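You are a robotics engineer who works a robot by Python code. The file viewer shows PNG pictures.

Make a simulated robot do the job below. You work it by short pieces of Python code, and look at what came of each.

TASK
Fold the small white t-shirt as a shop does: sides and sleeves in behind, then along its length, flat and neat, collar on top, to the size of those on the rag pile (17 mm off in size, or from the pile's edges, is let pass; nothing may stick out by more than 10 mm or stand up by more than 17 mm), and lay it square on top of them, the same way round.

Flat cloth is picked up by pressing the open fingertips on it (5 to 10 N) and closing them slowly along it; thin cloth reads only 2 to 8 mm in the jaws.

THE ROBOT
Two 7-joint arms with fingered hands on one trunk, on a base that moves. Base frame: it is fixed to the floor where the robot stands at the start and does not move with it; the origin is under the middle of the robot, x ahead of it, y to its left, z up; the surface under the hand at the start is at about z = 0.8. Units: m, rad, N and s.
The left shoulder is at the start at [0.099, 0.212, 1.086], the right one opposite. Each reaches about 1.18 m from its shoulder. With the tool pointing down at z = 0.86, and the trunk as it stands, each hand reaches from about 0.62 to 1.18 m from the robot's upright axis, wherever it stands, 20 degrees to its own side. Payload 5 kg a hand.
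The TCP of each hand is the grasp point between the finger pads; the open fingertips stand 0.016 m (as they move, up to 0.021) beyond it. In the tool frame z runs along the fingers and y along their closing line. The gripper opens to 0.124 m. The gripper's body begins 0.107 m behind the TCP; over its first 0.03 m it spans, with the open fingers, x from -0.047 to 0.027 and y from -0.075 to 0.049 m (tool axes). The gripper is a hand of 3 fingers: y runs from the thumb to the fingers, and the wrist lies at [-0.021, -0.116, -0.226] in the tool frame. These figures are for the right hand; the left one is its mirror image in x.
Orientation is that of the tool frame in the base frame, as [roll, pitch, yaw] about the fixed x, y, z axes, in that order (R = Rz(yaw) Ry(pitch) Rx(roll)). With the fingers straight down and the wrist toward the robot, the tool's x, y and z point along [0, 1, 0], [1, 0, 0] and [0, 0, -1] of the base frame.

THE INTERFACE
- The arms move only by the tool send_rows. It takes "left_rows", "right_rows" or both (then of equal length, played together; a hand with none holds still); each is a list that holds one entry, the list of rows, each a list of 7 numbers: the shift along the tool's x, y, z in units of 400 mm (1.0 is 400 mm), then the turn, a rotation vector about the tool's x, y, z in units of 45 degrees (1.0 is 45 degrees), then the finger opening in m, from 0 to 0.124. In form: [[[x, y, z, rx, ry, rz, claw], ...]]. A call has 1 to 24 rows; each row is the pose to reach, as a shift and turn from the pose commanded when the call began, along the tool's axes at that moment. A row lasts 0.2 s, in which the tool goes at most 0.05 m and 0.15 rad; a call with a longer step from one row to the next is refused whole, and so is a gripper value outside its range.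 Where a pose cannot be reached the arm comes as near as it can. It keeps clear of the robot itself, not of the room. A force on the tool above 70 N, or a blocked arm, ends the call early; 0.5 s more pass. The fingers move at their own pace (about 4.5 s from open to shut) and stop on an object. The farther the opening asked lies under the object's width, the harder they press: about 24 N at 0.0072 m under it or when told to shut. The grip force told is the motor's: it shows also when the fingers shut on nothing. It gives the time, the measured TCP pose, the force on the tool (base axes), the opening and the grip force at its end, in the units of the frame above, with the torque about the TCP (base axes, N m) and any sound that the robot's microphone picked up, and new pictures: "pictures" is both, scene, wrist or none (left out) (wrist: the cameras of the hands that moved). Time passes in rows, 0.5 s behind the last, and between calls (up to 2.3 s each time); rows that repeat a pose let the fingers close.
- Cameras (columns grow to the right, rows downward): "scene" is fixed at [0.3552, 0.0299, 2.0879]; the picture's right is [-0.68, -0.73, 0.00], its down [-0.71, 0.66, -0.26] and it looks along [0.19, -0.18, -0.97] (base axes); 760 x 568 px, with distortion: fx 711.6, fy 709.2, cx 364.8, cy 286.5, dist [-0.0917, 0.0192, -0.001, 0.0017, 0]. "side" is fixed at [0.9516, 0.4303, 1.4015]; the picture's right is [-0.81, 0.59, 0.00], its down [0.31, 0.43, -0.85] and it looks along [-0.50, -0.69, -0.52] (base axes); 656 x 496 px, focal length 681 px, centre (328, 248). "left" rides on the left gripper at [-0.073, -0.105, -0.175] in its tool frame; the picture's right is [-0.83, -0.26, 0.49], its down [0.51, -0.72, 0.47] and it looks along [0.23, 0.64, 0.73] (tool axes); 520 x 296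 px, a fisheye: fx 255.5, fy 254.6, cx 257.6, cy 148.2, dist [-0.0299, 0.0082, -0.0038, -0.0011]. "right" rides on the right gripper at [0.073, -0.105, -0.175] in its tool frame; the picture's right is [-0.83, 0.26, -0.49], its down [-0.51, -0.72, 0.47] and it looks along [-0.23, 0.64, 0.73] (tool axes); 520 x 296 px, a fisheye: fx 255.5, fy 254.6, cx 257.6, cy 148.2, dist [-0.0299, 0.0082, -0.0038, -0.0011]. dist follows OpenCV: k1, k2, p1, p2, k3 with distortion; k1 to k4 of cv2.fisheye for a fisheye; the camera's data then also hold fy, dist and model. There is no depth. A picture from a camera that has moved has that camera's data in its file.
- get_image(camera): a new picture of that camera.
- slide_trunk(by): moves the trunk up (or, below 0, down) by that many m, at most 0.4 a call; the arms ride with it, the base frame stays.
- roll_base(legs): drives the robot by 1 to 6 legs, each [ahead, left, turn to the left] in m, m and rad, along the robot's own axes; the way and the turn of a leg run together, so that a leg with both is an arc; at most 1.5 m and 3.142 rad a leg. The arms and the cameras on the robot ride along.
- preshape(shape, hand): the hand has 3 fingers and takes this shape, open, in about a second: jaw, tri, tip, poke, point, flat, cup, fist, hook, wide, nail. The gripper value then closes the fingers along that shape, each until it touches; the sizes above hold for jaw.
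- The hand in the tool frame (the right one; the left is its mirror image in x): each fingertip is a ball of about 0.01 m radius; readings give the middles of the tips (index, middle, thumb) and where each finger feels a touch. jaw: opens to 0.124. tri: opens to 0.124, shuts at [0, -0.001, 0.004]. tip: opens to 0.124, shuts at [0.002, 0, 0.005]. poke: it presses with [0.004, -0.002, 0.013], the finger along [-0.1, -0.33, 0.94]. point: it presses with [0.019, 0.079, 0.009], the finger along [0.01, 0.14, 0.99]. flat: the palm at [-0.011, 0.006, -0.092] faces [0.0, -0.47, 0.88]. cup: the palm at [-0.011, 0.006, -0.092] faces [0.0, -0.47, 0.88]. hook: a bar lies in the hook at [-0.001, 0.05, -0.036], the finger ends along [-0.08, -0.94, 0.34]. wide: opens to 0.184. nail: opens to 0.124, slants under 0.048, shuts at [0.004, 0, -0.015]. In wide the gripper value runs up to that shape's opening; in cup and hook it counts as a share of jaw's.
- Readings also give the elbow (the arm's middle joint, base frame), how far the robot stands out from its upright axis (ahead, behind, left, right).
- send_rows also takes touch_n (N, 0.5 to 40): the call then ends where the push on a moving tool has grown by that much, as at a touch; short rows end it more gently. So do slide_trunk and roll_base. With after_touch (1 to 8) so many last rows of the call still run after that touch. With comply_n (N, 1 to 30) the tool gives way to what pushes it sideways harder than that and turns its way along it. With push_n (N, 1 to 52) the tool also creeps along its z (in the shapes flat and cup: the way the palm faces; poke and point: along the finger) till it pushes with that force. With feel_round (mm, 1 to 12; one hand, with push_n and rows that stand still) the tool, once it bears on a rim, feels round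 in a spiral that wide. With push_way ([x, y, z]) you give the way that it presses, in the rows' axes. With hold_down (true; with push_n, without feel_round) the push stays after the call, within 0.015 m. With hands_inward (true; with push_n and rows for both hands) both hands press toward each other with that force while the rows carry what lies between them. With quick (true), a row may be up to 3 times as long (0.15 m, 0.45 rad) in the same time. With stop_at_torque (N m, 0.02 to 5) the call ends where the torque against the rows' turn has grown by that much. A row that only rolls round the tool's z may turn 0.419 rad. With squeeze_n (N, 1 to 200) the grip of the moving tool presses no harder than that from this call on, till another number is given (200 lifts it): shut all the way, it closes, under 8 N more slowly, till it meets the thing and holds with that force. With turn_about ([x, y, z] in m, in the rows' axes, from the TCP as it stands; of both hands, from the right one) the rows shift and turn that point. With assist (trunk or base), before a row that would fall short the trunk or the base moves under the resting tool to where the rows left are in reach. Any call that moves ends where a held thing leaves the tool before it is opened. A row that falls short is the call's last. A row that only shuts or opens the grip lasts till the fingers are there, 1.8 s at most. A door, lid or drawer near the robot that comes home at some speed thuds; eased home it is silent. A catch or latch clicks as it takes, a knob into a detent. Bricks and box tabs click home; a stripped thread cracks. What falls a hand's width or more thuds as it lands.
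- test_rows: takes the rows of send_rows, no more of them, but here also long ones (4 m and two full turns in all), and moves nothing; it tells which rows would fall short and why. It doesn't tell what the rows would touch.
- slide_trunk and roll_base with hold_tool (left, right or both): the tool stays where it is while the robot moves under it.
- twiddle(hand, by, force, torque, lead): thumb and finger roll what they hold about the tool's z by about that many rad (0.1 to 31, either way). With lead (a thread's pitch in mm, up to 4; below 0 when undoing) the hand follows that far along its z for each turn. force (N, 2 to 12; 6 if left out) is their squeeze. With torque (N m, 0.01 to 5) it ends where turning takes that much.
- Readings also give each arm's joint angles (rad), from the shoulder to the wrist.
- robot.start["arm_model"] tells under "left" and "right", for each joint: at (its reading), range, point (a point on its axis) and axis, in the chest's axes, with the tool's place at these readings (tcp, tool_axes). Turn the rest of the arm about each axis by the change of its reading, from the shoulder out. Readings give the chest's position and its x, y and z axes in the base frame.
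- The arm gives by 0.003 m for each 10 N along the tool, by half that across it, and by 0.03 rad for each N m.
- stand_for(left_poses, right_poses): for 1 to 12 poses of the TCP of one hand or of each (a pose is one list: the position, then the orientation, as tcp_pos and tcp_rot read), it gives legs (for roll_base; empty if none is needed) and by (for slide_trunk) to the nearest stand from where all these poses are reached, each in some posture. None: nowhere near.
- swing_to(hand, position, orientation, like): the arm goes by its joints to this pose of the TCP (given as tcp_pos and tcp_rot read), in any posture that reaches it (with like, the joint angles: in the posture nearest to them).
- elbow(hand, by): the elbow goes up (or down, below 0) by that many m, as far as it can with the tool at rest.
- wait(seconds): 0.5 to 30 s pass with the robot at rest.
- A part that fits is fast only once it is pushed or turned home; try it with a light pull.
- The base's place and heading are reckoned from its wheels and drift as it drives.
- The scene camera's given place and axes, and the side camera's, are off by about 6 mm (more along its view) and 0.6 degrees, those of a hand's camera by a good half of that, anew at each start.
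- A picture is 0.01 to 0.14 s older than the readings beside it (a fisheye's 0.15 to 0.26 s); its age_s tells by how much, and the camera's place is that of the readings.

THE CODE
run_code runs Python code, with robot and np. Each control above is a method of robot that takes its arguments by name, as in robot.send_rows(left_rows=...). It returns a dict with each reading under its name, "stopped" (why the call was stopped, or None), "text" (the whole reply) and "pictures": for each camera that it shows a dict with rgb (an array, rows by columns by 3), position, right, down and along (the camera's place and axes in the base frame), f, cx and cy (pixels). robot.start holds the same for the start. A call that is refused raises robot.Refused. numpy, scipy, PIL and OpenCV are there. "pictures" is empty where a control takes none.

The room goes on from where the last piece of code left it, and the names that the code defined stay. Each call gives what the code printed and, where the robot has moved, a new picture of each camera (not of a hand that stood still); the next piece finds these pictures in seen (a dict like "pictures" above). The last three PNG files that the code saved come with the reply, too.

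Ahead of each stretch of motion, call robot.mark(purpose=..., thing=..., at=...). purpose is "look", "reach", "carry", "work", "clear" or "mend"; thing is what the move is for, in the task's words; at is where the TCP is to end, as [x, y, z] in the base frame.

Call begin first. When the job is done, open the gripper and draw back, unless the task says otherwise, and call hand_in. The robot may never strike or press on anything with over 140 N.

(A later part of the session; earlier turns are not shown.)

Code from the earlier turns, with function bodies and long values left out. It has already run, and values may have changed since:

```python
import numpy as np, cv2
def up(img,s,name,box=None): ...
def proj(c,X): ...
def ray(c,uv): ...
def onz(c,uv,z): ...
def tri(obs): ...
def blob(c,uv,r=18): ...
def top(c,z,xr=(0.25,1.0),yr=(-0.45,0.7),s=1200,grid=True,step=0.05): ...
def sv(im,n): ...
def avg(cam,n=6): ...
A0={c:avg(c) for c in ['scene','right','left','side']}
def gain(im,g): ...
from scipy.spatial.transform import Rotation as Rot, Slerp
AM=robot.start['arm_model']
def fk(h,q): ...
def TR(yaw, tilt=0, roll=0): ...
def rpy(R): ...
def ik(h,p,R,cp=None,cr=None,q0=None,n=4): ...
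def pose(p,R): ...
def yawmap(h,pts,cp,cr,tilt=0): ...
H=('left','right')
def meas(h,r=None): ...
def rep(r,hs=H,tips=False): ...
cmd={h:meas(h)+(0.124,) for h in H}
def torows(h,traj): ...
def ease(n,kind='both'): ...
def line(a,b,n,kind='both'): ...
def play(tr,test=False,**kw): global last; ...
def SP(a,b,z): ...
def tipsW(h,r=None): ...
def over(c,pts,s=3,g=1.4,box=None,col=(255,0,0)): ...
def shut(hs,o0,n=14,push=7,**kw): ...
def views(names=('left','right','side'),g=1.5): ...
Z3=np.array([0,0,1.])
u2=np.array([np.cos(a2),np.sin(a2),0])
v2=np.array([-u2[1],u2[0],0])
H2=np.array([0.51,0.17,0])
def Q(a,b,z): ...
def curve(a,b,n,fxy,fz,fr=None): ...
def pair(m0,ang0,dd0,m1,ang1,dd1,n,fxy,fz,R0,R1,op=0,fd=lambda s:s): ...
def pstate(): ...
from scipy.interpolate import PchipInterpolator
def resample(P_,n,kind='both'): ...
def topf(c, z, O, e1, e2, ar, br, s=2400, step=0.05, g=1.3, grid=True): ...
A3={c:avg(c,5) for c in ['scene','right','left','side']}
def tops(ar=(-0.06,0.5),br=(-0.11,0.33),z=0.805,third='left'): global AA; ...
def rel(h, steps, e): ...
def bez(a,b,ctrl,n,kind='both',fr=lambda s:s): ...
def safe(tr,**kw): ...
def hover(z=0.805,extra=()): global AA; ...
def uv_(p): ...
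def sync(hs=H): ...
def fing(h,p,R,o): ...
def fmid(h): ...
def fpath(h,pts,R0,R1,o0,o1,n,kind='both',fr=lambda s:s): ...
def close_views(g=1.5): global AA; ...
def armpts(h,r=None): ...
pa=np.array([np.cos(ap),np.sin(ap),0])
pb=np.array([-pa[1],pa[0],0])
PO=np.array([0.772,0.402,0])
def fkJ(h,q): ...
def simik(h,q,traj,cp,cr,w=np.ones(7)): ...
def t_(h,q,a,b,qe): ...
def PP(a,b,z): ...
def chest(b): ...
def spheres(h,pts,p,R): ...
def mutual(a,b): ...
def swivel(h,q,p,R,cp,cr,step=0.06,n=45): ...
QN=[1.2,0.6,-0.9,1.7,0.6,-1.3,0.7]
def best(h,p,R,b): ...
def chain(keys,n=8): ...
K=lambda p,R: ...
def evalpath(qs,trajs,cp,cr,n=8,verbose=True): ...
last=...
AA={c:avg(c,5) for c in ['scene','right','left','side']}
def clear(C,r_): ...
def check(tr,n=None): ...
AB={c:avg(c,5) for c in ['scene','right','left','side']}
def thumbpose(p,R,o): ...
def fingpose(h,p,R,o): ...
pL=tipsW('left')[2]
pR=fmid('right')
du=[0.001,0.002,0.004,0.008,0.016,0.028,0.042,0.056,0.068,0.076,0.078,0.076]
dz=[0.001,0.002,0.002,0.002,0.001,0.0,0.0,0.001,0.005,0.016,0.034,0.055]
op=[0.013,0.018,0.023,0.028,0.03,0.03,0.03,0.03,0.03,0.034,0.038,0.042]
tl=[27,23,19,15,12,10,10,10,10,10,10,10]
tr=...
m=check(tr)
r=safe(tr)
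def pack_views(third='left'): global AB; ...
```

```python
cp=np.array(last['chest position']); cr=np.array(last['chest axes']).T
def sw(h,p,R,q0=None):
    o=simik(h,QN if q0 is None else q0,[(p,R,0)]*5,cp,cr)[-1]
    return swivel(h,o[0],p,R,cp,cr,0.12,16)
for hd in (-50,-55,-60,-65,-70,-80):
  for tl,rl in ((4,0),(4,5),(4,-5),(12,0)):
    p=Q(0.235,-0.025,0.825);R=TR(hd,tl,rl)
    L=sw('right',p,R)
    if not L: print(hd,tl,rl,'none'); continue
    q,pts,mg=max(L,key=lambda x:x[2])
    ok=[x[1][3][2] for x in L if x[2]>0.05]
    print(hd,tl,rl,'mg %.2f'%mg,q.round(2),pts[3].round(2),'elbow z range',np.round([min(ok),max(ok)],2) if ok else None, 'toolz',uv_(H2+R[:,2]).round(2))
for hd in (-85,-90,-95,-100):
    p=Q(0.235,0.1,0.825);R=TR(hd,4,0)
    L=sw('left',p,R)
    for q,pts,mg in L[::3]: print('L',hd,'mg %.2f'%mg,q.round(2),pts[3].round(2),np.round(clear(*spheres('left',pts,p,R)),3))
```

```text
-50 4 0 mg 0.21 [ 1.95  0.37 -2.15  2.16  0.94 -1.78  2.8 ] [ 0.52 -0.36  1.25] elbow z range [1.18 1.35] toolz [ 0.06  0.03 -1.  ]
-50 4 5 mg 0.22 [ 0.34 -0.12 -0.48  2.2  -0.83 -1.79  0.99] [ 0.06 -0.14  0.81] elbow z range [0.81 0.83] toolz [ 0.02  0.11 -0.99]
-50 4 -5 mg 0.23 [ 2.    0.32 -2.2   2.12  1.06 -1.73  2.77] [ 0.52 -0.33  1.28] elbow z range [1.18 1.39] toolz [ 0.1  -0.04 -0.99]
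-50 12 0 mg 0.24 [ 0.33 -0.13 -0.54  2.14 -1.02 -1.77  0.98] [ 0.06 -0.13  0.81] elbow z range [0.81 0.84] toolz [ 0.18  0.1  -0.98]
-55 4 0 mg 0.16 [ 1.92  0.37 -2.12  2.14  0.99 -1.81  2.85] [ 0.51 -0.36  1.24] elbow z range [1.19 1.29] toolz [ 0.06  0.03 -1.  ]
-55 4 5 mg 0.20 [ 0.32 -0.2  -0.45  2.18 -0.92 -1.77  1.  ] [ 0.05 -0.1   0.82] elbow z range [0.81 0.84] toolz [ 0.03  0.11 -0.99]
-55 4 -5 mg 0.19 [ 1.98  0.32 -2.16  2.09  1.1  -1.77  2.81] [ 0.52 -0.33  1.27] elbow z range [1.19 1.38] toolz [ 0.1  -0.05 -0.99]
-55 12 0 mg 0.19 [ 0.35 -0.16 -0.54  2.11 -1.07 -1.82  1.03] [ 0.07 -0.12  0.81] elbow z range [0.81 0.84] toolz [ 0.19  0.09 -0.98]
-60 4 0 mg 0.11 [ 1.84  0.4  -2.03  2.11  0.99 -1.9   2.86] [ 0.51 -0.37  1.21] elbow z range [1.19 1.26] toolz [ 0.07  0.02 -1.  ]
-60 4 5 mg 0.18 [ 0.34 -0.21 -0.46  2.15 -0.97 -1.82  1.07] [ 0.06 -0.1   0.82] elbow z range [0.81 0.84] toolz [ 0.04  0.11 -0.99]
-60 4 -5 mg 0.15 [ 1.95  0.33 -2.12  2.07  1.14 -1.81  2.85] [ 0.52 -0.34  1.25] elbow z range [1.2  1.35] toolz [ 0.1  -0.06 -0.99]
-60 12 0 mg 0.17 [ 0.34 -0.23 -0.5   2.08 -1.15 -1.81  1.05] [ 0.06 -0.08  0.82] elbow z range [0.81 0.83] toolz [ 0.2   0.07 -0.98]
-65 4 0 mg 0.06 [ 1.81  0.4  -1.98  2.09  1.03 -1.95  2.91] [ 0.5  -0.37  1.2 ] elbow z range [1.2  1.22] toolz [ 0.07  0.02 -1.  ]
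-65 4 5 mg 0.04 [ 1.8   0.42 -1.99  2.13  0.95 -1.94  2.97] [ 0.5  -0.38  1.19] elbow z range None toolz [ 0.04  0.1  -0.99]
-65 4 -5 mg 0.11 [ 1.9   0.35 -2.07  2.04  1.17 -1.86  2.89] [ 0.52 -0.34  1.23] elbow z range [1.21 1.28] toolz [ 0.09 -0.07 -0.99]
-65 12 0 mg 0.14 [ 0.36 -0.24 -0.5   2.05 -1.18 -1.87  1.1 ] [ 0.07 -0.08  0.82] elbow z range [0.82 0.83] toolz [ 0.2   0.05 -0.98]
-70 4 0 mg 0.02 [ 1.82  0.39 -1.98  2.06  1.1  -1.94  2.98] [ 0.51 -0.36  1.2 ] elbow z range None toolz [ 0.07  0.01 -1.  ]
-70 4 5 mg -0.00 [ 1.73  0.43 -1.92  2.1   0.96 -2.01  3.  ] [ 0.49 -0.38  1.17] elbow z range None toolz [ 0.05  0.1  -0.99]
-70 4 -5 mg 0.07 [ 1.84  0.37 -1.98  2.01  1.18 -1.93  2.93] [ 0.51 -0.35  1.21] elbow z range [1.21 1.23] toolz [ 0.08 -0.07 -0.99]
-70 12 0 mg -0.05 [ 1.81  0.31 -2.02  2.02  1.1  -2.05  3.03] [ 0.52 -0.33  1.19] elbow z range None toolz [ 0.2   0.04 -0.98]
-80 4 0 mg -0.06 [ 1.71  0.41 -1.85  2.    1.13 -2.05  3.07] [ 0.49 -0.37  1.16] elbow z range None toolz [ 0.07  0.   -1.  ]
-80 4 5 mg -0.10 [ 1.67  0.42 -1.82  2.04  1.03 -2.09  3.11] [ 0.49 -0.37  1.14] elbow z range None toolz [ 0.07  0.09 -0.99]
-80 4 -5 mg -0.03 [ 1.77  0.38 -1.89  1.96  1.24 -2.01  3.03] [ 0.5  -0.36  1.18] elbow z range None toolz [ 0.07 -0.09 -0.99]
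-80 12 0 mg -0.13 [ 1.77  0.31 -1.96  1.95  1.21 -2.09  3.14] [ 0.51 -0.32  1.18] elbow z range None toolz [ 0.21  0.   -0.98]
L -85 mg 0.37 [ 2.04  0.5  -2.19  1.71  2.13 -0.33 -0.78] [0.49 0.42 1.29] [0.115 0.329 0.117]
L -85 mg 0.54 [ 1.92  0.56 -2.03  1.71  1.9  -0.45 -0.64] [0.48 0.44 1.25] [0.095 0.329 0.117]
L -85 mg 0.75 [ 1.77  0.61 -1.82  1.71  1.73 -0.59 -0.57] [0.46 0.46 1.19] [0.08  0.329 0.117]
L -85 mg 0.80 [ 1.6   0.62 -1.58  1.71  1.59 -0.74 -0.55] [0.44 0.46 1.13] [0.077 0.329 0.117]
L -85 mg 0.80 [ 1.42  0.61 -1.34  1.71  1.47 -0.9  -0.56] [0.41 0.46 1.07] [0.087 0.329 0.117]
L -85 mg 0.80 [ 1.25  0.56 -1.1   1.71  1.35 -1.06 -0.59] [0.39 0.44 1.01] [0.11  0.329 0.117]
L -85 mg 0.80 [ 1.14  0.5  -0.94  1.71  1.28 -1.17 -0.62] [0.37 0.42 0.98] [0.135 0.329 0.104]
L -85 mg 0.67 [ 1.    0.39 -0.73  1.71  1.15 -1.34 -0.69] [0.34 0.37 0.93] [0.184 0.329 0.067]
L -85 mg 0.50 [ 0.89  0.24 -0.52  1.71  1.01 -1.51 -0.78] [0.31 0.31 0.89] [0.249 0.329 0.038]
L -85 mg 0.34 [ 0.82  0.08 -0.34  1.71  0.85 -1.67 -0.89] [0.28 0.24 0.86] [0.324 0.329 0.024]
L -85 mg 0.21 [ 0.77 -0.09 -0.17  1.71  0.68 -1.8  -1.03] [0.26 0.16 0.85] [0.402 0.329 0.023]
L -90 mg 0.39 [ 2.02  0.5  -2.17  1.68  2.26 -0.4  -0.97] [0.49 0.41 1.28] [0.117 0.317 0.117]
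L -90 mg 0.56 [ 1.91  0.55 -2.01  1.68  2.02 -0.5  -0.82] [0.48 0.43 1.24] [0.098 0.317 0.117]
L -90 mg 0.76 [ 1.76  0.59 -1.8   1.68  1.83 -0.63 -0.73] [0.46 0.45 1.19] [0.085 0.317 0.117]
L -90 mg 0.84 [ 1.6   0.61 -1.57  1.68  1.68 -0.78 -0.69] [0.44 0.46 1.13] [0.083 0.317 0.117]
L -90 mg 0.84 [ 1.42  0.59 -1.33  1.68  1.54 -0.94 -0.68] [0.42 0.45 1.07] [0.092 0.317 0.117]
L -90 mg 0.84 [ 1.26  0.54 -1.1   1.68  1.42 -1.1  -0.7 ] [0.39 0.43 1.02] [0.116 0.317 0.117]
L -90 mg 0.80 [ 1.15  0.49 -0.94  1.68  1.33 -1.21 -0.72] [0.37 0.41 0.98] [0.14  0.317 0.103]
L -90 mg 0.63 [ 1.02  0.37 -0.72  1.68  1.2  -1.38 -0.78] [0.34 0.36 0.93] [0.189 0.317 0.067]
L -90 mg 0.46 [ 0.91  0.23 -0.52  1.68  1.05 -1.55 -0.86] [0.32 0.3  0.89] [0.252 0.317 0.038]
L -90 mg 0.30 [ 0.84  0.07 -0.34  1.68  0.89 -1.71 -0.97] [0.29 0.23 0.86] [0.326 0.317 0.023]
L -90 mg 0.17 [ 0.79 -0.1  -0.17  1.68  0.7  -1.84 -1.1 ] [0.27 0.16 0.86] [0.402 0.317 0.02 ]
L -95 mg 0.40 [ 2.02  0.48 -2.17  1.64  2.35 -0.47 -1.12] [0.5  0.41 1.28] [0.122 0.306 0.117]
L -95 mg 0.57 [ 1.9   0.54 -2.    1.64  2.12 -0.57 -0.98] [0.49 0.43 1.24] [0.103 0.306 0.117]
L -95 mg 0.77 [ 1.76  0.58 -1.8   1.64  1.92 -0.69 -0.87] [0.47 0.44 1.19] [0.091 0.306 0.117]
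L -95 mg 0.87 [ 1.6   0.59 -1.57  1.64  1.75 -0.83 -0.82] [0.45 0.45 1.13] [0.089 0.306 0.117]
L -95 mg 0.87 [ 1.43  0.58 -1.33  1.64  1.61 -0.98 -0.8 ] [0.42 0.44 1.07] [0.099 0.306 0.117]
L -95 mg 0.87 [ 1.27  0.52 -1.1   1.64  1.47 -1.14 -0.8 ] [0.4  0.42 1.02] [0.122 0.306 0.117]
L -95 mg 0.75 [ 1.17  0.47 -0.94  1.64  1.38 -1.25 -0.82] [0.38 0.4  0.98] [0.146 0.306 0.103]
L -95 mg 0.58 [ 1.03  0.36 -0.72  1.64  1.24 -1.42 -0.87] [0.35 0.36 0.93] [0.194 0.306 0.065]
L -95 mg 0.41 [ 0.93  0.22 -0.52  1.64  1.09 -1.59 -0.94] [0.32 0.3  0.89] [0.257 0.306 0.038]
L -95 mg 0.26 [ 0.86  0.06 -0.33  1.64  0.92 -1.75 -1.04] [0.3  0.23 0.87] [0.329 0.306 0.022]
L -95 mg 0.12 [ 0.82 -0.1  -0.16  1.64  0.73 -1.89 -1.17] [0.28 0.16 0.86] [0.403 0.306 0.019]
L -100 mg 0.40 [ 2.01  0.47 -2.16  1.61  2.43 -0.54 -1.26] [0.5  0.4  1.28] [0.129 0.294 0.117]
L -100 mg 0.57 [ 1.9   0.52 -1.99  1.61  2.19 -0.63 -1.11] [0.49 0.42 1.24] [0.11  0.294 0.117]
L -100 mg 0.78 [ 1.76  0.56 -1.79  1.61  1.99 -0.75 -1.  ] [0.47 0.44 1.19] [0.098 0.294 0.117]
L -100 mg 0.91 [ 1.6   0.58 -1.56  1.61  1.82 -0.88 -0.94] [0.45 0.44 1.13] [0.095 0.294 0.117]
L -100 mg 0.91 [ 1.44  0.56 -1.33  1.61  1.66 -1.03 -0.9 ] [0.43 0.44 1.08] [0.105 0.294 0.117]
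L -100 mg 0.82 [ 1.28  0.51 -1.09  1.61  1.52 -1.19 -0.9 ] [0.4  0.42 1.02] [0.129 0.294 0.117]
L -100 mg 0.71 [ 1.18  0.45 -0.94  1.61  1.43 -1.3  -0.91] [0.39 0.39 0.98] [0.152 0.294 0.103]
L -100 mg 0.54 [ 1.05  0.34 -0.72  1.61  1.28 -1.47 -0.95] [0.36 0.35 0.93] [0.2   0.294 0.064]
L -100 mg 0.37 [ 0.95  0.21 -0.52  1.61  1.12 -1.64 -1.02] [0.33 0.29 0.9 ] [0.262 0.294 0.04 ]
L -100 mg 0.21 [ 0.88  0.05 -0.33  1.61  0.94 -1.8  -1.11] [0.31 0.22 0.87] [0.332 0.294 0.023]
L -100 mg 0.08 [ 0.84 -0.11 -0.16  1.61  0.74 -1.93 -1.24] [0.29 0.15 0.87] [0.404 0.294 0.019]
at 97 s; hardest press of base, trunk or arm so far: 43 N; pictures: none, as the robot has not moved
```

```python
RC={'left':TR(-95,5),'right':TR(-58,5)}
OC={'left':0.051,'right':0.054}
FV={'left':0.0985,'right':-0.0225}
hov={h:fing(h,Q(0.270,FV[h],0.866),RC[h],OC[h]) for h in H}
trC={'left':bez(cmd['left'],hov['left'],[Q(0.36,0.125,0.915),Q(0.245,0.115,0.91)],24),
     'right':bez(cmd['right'],hov['right'],[Q(0.40,-0.05,0.92),Q(0.245,-0.05,0.915)],24)}
print(check(trC,4))
print(play(trC,test=True))
for h in H: print(uv_(hov[h][0]))
```

```text
Lpanel Lwall Ltab Rwall Rtab mutual mgL mgR errL errR
0 [ 0.314  0.242  0.177  0.303  0.187  0.056  0.398  0.527 -0.    -0.002] [0.49 0.22 1.06] [ 0.2  -0.67  1.24]
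1 [ 0.254  0.248  0.165  0.376  0.194  0.076  0.508  0.266 -0.001 -0.   ] [0.47 0.28 1.05] [ 0.18 -0.67  1.25]
2 [ 0.197  0.261  0.154  0.425  0.197  0.086  0.641  0.055 -0.001 -0.002] [0.45 0.34 1.04] [ 0.24 -0.65  1.19]
3 [ 0.156  0.277  0.143  0.444  0.189  0.087  0.704  0.021 -0.    -0.002] [0.43 0.38 1.03] [ 0.35 -0.55  1.11]
4 [ 0.135  0.291  0.134  0.408  0.174  0.08   0.727  0.002 -0.    -0.   ] [0.41 0.41 1.02] [ 0.47 -0.44  1.18]
5 [ 0.129  0.299  0.127  0.383  0.159  0.027  0.752  0.004 -0.    -0.001] [0.4  0.42 1.01] [ 0.5  -0.38  1.21]
[ 0.1295  0.2417  0.1273  0.3033  0.1586  0.0274  0.3977  0.0024 -0.0006
 -0.0018]
every row is in reach
left fingertips at the last pose, as now bent (base frame): [[0.643, -0.072, 0.866], [0.667, -0.074, 0.866], [0.657, -0.012, 0.862]]
right fingertips at the last pose, as now bent (base frame): [[0.542, -0.088, 0.865], [0.521, -0.101, 0.865], [0.501, -0.04, 0.861]]
[0.2345 0.1044 0.8679]
[ 0.2341 -0.0332  0.8678]
at 97 s; hardest press of base, trunk or arm so far: 43 N; pictures: scene, side
```

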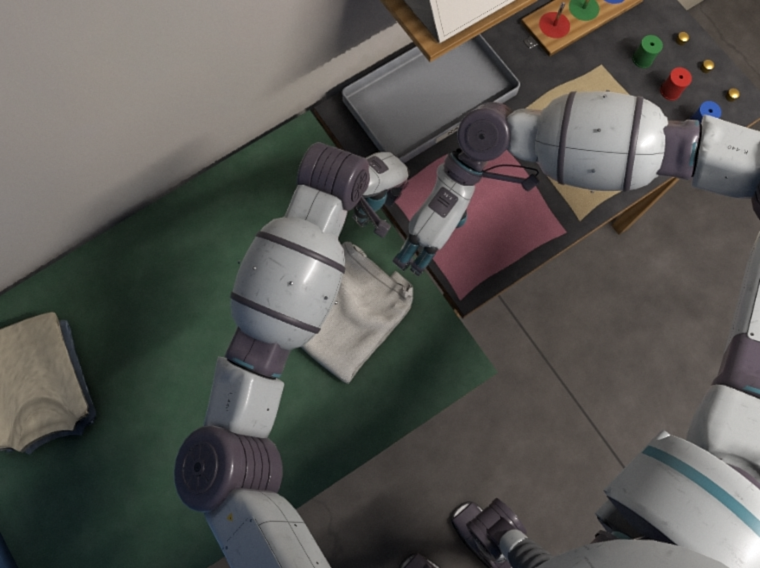

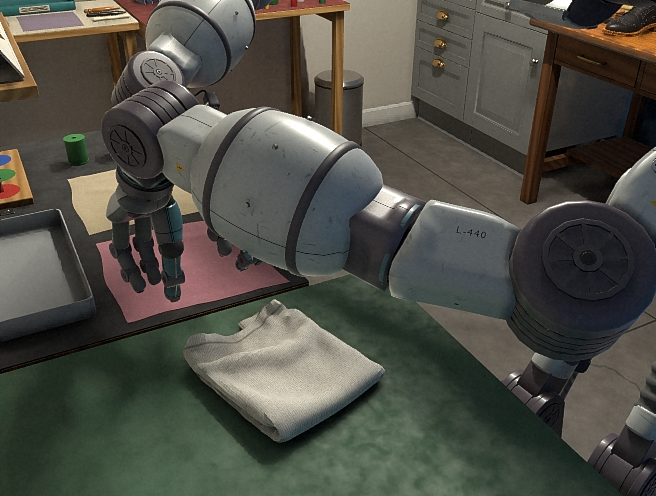

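```python
o=simik('right',last['right_joint angles'],trC['right'],cp,cr)
for i in range(1,24,2): print(i,o[i][0].round(2),o[i][1][3].round(2))
trC['right']=bez(cmd['right'],hov['right'],[Q(0.40,0.03,0.91),Q(0.245,0.0,0.905)],24)
trC['left']=bez(cmd['left'],hov['left'],[Q(0.36,0.15,0.915),Q(0.245,0.135,0.91)],24)
print(check(trC,4))
o=simik('right',last['right_joint angles'],trC['right'],cp,cr)
for i in range(1,24,2): print(i,o[i][0].round(2),o[i][1][3].round(2))
print(play(trC,test=True))
```

```text
1 [ 1.66  1.3  -1.59  1.88  2.22 -0.93 -1.34] [ 0.21 -0.66  1.23]
3 [ 1.67  1.34 -1.62  1.99  2.12 -0.76 -1.11] [ 0.2  -0.67  1.24]
5 [ 1.7   1.37 -1.67  2.11  1.85 -0.58 -0.7 ] [ 0.18 -0.67  1.25]
7 [ 1.71  1.38 -1.71  2.25  1.28 -0.49  0.03] [ 0.18 -0.67  1.25]
9 [ 1.6   1.33 -1.63  2.37  0.7  -0.67  0.77] [ 0.2  -0.67  1.23]
11 [ 1.51  1.21 -1.57  2.46  0.42 -1.01  1.21] [ 0.24 -0.65  1.19]
13 [ 1.47  1.04 -1.55  2.49  0.32 -1.39  1.5 ] [ 0.3  -0.61  1.15]
15 [ 1.43  0.86 -1.53  2.47  0.31 -1.74  1.73] [ 0.35 -0.55  1.11]
17 [ 1.38  0.7  -1.49  2.4   0.33 -2.    1.92] [ 0.38 -0.49  1.07]
19 [ 1.74  0.57 -1.85  2.32  0.68 -2.    2.44] [ 0.47 -0.44  1.18]
21 [ 1.82  0.47 -1.92  2.25  0.88 -2.    2.68] [ 0.49 -0.4   1.2 ]
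23 [ 1.84  0.43 -1.95  2.19  1.   -2.    2.82] [ 0.5  -0.38  1.21]
   Lpanel Lwall Ltab Rwall Rtab mutual mgL mgR errL errR
0 [ 0.316  0.239  0.18   0.298  0.186  0.052  0.397  0.583 -0.    -0.002] [0.49 0.21 1.07] [ 0.22 -0.66  1.23]
1 [ 0.257  0.239  0.169  0.347  0.19   0.054  0.503  0.365 -0.001 -0.002] [0.48 0.27 1.06] [ 0.22 -0.66  1.24]
2 [ 0.201  0.246  0.157  0.38   0.19   0.055  0.632  0.166 -0.001 -0.002] [0.46 0.33 1.04] [ 0.27 -0.63  1.19]
3 [ 0.16   0.261  0.145  0.399  0.182  0.059  0.701  0.12  -0.    -0.001] [0.43 0.38 1.03] [ 0.36 -0.54  1.11]
4 [ 0.138  0.28   0.134  0.413  0.17   0.066  0.722  0.004 -0.    -0.001] [0.41 0.41 1.02] [ 0.46 -0.44  1.16]
5 [ 0.13   0.295  0.127  0.383  0.159  0.027  0.748  0.004 -0.    -0.002] [0.4  0.42 1.01] [ 0.5  -0.38  1.21]
[ 0.13    0.2388  0.1265  0.2982  0.1586  0.0274  0.3968  0.004  -0.0006
 -0.002 ]
1 [ 1.66  1.28 -1.59  1.85  2.23 -0.94 -1.34] [ 0.22 -0.66  1.23]
3 [ 1.67  1.29 -1.62  1.93  2.13 -0.77 -1.12] [ 0.22 -0.66  1.23]
5 [ 1.72  1.3  -1.68  2.03  1.88 -0.58 -0.72] [ 0.21 -0.66  1.24]
7 [ 1.75  1.29 -1.74  2.15  1.33 -0.49 -0.  ] [ 0.22 -0.66  1.24]
9 [ 1.63  1.24 -1.64  2.26  0.76 -0.66  0.73] [ 0.24 -0.65  1.22]
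11 [ 1.54  1.14 -1.56  2.35  0.48 -0.98  1.17] [ 0.27 -0.63  1.19]
13 [ 1.49  0.99 -1.54  2.39  0.36 -1.35  1.47] [ 0.32 -0.59  1.15]
15 [ 1.45  0.83 -1.52  2.38  0.33 -1.69  1.7 ] [ 0.36 -0.54  1.11]
17 [ 1.4   0.69 -1.49  2.34  0.35 -1.96  1.9 ] [ 0.39 -0.49  1.08]
19 [ 1.7   0.57 -1.8   2.28  0.65 -2.    2.38] [ 0.46 -0.44  1.16]
21 [ 1.81  0.48 -1.91  2.23  0.86 -2.    2.66] [ 0.49 -0.4   1.2 ]
23 [ 1.85  0.43 -1.95  2.19  1.   -2.    2.82] [ 0.5  -0.38  1.21]
every row is in reach
left fingertips at the last pose, as now bent (base frame): [[0.643, -0.072, 0.866], [0.667, -0.074, 0.866], [0.657, -0.012, 0.862]]
right fingertips at the last pose, as now bent (base frame): [[0.542, -0.088, 0.865], [0.521, -0.101, 0.865], [0.501, -0.04, 0.861]]
at 97 s; hardest press of base, trunk or arm so far: 43 N; pictures: scene, side
```

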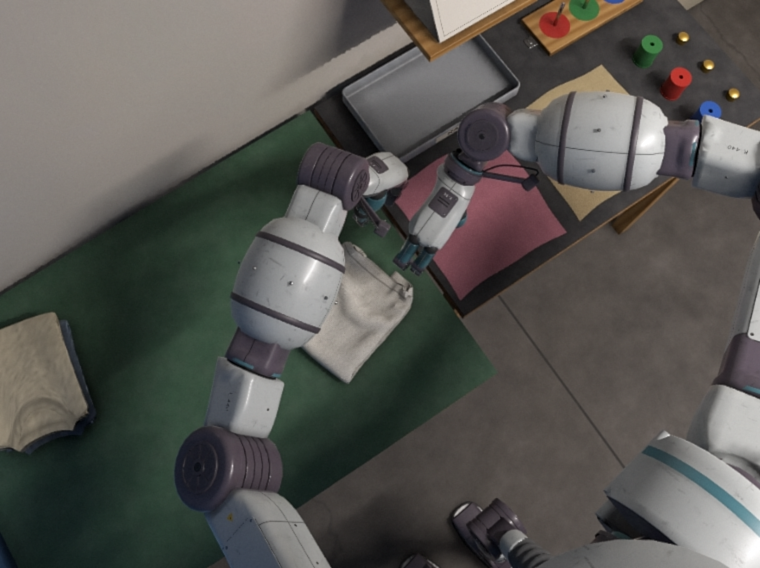

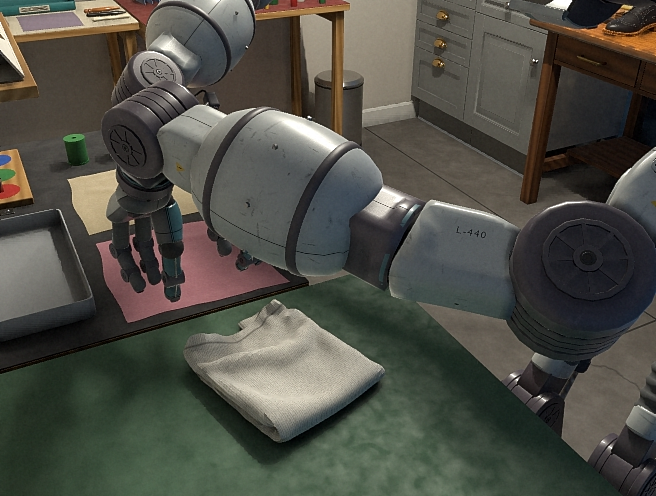

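```python
qe,_=evalpath({h:last[h+'_joint angles'] for h in H},trC,cp,cr,verbose=False)
pin={h:fing(h,Q(0.243,FV[h],0.825),RC[h],0.01) for h in H}
qe,rows=evalpath(qe,{h:line(hov[h],pin[h],6) for h in H},cp,cr,n=6)
print(qe)
def carry(st,keys,n,kind='both',fr=None):
    # keys: list of (mid xyz, turn deg, dheadL, dheadR, tiltL, tiltR) relative to the start state; smooth interpolation
    l,r_=st['left'][0],st['right'][0]; m0=(l+r_)/2; d0=(l-r_)/2
    def ht(R): return np.degrees(np.arctan2(R[1,1],R[0,1])),np.degrees(np.arcsin(R[2,1]))
    hl,tl=ht(st['left'][1]); hr,tr_=ht(st['right'][1])
    Kk=np.array([list(m0)+[0,hl,hr,tl,tr_]]+[list(k[0])+list(k[1:]) for k in keys],float)
    X=PchipInterpolator(np.linspace(0,1,len(Kk)),Kk)(ease(n,kind))
    out={h:[] for h in H}
    for x in X:
        d=Rot.from_euler('z',x[3],degrees=True).apply(d0)
        out['left'].append((x[:3]+d,TR(x[4],x[6]),st['left'][2])); out['right'].append((x[:3]-d,TR(x[5],x[7]),st['right'][2]))
    return out
for name,keys in {'a':[(Q(0.245,0.06,0.93),3,-90,-50,-3,-3),(Q(0.24,0.11,1.03),15,-77,-37,-3,-3),(Q(0.16,0.19,1.09),45,-42,-7,0,0)],
                  'b':[(Q(0.26,0.045,0.93),0,-93,-52,-8,-10),(Q(0.28,0.08,1.03),12,-80,-38,-8,-10),(Q(0.2,0.17,1.09),45,-42,-7,0,0)]}.items():
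    t=carry(pin,keys,24); print(name); q2,rows=evalpath(qe,t,cp,cr,n=3)
```

```text
Lpanel Lwall Ltab Rwall Rtab mutual mgL mgR errL errR
0 [ 0.129  0.303  0.116  0.383  0.12   0.014  0.768  0.014 -0.    -0.   ] [0.38 0.42 0.99] [ 0.5  -0.37  1.19]
{'left': array([ 1.1947,  0.5105, -0.9868,  1.6568,  1.4373, -1.2057, -0.8246]), 'right': array([ 1.8014,  0.3982, -1.9832,  2.1176,  0.9463, -1.9576,  2.8201])}
a
   Lpanel Lwall Ltab Rwall Rtab mutual mgL mgR errL errR
0 [ 0.13   0.305  0.119  0.385  0.127  0.011  0.755  0.06  -0.001 -0.001] [0.4  0.41 1.01] [ 0.5  -0.39  1.21]
1 [ 0.135  0.298  0.132  0.387  0.159  0.006  0.694  0.104 -0.001 -0.001] [0.42 0.4  1.03] [ 0.49 -0.42  1.24]
2 [ 0.14   0.289  0.152  0.392  0.199  0.005  0.644  0.154 -0.    -0.001] [0.44 0.4  1.05] [ 0.48 -0.44  1.27]
3 [ 0.137  0.281  0.173  0.396  0.245  0.006  0.61   0.177 -0.    -0.001] [0.45 0.4  1.08] [ 0.47 -0.45  1.31]
4 [ 0.13   0.272  0.197  0.369  0.295  0.006  0.588  0.209 -0.001 -0.001] [0.46 0.41 1.1 ] [ 0.47 -0.46  1.33]
5 [ 0.109  0.254  0.217  0.34   0.334  0.005  0.586  0.273 -0.001 -0.002] [0.45 0.43 1.11] [ 0.46 -0.46  1.35]
6 [ 0.079  0.244  0.229  0.314  0.361  0.004  0.595  0.37  -0.001 -0.002] [0.43 0.46 1.12] [ 0.47 -0.45  1.36]
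7 [ 0.057  0.241  0.236  0.293  0.378  0.003  0.602  0.451 -0.001 -0.001] [0.42 0.49 1.12] [ 0.47 -0.44  1.37]
b
   Lpanel Lwall Ltab Rwall Rtab mutual mgL mgR errL errR
0 [ 0.131  0.306  0.119  0.385  0.128  0.006  0.736  0.068 -0.001 -0.001] [0.4  0.41 1.01] [ 0.49 -0.4   1.21]
1 [ 0.141  0.298  0.135  0.392  0.161 -0.004  0.645  0.149 -0.001 -0.002] [0.43 0.39 1.04] [ 0.47 -0.45  1.24]
2 [ 0.156  0.29   0.16   0.405  0.201 -0.007  0.576  0.23  -0.001 -0.002] [0.45 0.37 1.06] [ 0.46 -0.48  1.27]
3 [ 0.166  0.282  0.182  0.404  0.247 -0.006  0.54   0.246 -0.    -0.001] [0.47 0.37 1.08] [ 0.44 -0.5   1.3 ]
4 [ 0.168  0.276  0.206  0.375  0.297 -0.005  0.516  0.249 -0.001 -0.001] [0.48 0.36 1.11] [ 0.43 -0.52  1.33]
5 [ 0.147  0.263  0.226  0.346  0.335 -0.005  0.513  0.28  -0.001 -0.001] [0.47 0.39 1.12] [ 0.43 -0.51  1.34]
6 [ 0.107  0.251  0.233  0.319  0.362 -0.001  0.535  0.331 -0.001 -0.002] [0.45 0.43 1.12] [ 0.44 -0.5   1.35]
7 [ 0.078  0.246  0.233  0.299  0.378  0.002  0.567  0.387 -0.001 -0.001] [0.43 0.46 1.12] [ 0.45 -0.48  1.36]
at 97 s; hardest press of base, trunk or arm so far: 43 N; pictures: none, as the robot has not moved
```

```python
robot.mark(purpose='reach',thing='small white t-shirt',at=[float(x) for x in hov['right'][0]])
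r=safe(trC); rep(r,tips=True)
print(r['left_elbow'],r['right_elbow'],r['right_joint angles'],r['chest position'])
for h in H: print(h,[uv_(t).round(4) for t in tipsW(h)])
hover(0.822)
up(gain(AA['side']['rgb'],1.3),4,'c.png',(160,230,520,496))
```

```text
t 102.5 stopped None
  left [ 0.654  -0.0422  0.8687] yaw -94.8 z [-0.005 -0.081 -0.997] F [-0.2, 0.3, 1.3] op 0.0505 gf 0.0 [[-0.0097, 0.0361, 0.005], [0.016, 0.0343, 0.005], [-0.0007, -0.0355, 0.0038]]
  right [ 0.5177 -0.0666  0.8684] yaw -57.9 z [ 0.051 -0.071 -0.996] F [-0.1, -1.2, -0.6] op 0.0521 gf 0.0 [[0.0095, 0.0361, 0.0046], [-0.0152, 0.0365, 0.0048], [0.0007, -0.0375, 0.0043]]
   {"left joints allow a turn about the tool's z of": [2.618, -0.873], "right joints allow a turn about the tool's z of": [0.175, -2.269], 'hardest press of base, trunk or arm so far': '43 N'}
[0.396, 0.416, 1.0089] [0.5029, -0.3821, 1.21] [1.834, 0.433, -1.937, 2.19, 0.988, -2.007, 2.82] [0.0415, -0.0001, 1.2919]
left [array([0.2667, 0.0863, 0.8666]), array([0.2715, 0.1116, 0.8665]), array([0.1999, 0.1133, 0.862 ])]
right [array([ 0.2644, -0.011 ,  0.867 ]), array([ 0.2741, -0.0337,  0.8667]), array([ 0.1998, -0.0468,  0.8608])]
at 103 s; hardest press of base, trunk or arm so far: 43 N; pictures: scene, right, left, side, a.png, b.png, c.png
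```

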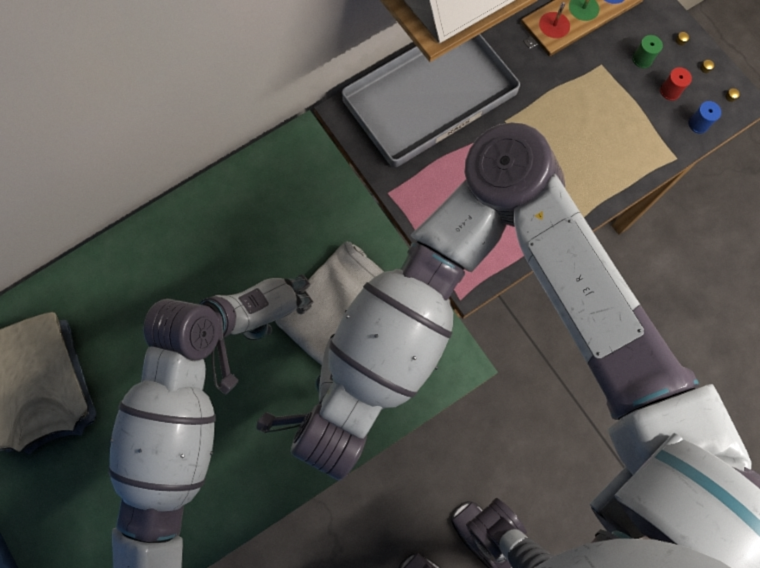

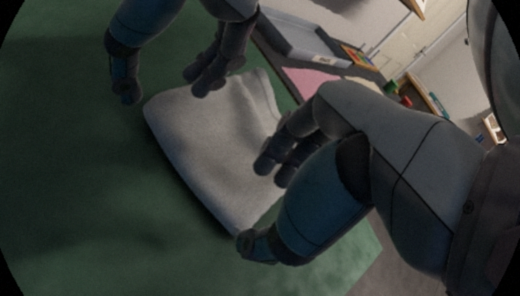

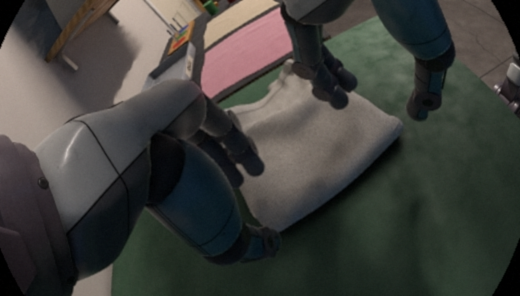

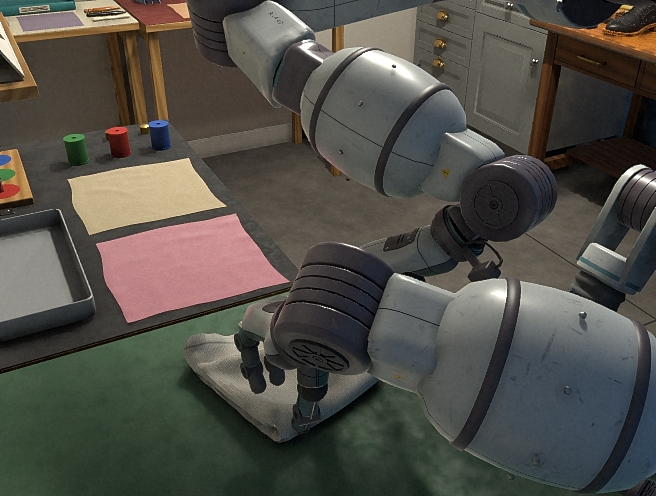

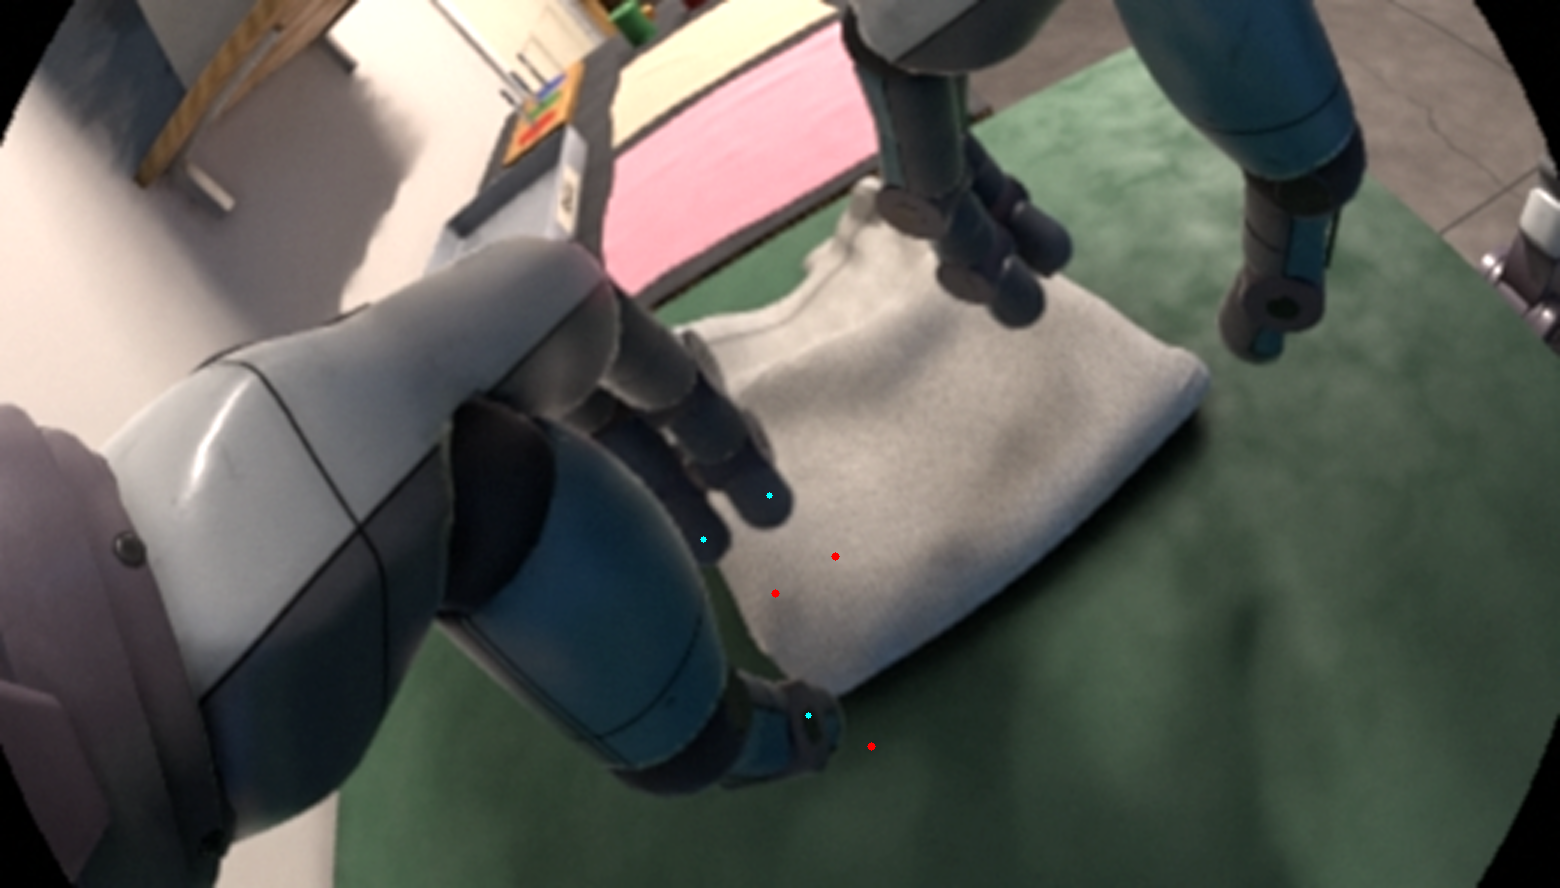

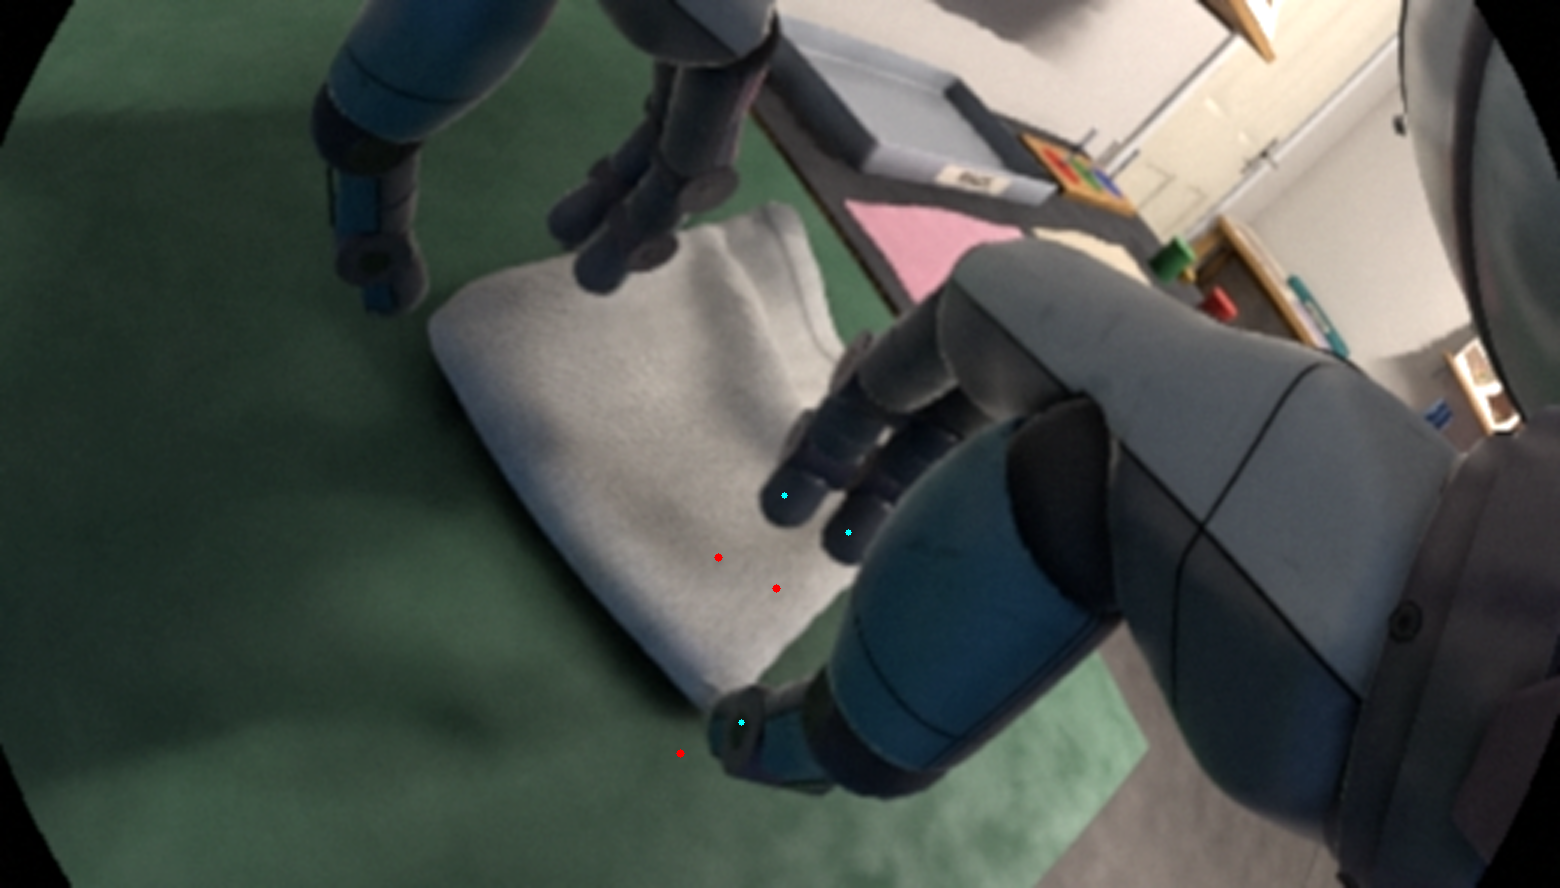

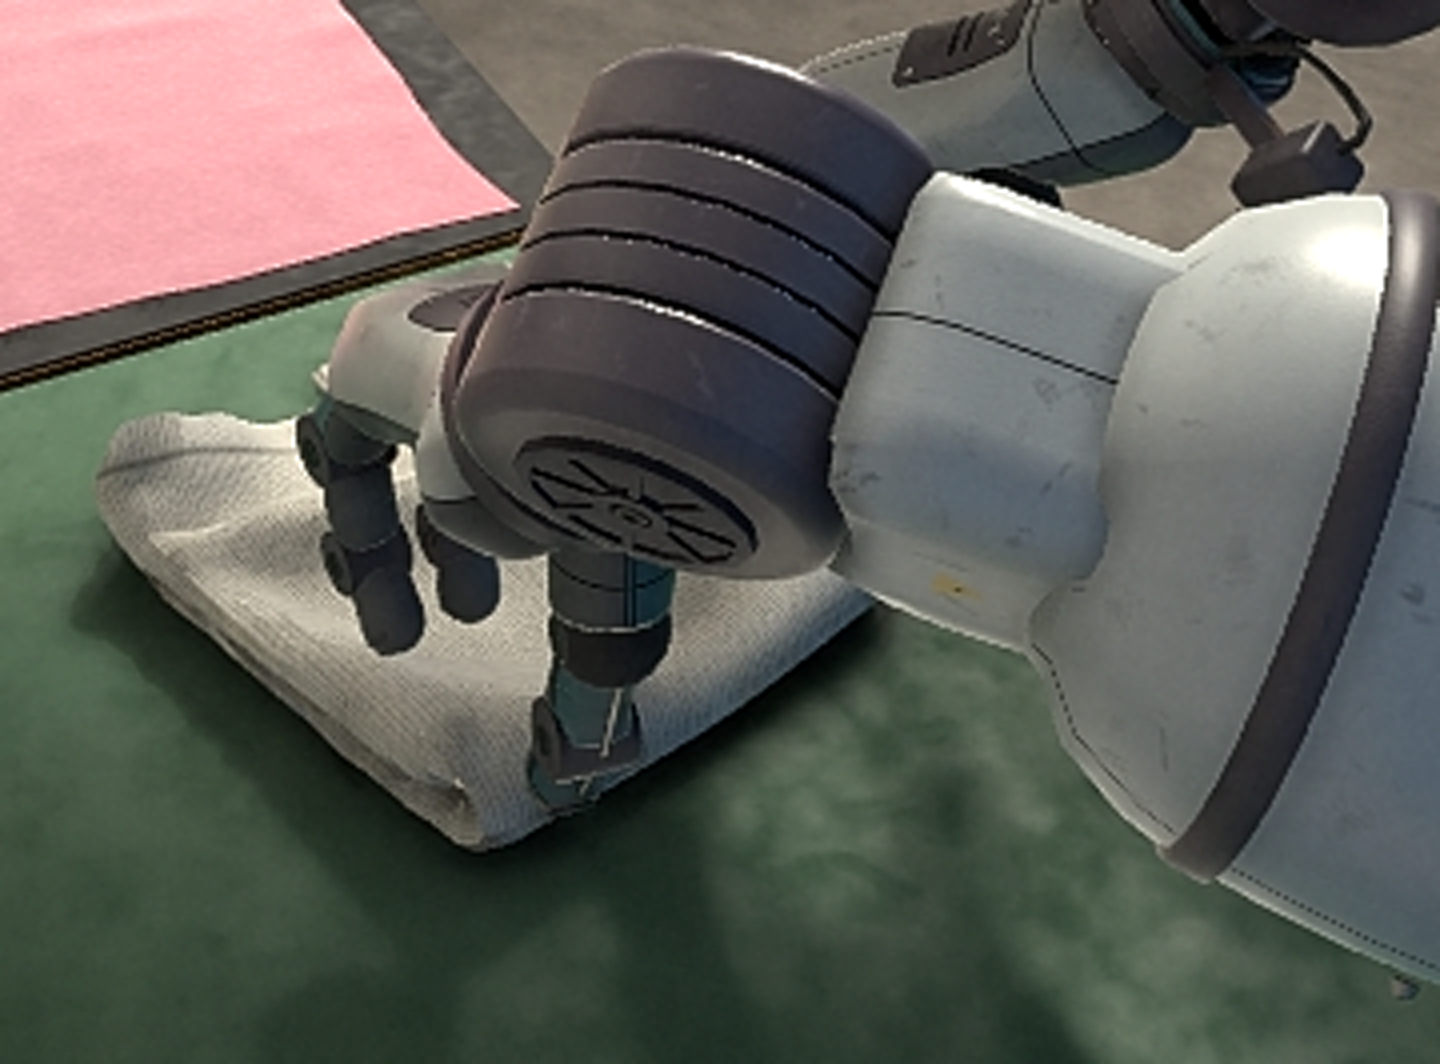

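```python
def rect2(z,ar=(0.17,0.36),br=(-0.09,0.16),s=3600,name='a.png',g=1.7):
    ims=[]
    for h in H:
        im=topf(AA[h],z,H2,u2,v2,ar,br,s=s,step=0.025,g=g)
        for hh in H:
            for t in tipsW(hh):
                u,v,_=uv_(t); cv2.circle(im,(int((u-ar[0])*s),int((br[1]-v)*s)),int(0.011*s),(255,0,0),1)
        ims.append(im)
    sv(np.hstack(ims),name)
rect2(0.818)
# hand-to-hand offset: where each camera sees the other hand's tips
for h,f in zip(H,'bc'):
    o_='right' if h=='left' else 'left'
    sv(over(AA[h],np.vstack([tipsW(o_),tipsW(h)]),s=4,g=2.0,box=(90,30,450,280)),f+'.png')
```

```text
at 103 s; hardest press of base, trunk or arm so far: 43 N; pictures: a.png, b.png, c.png
```

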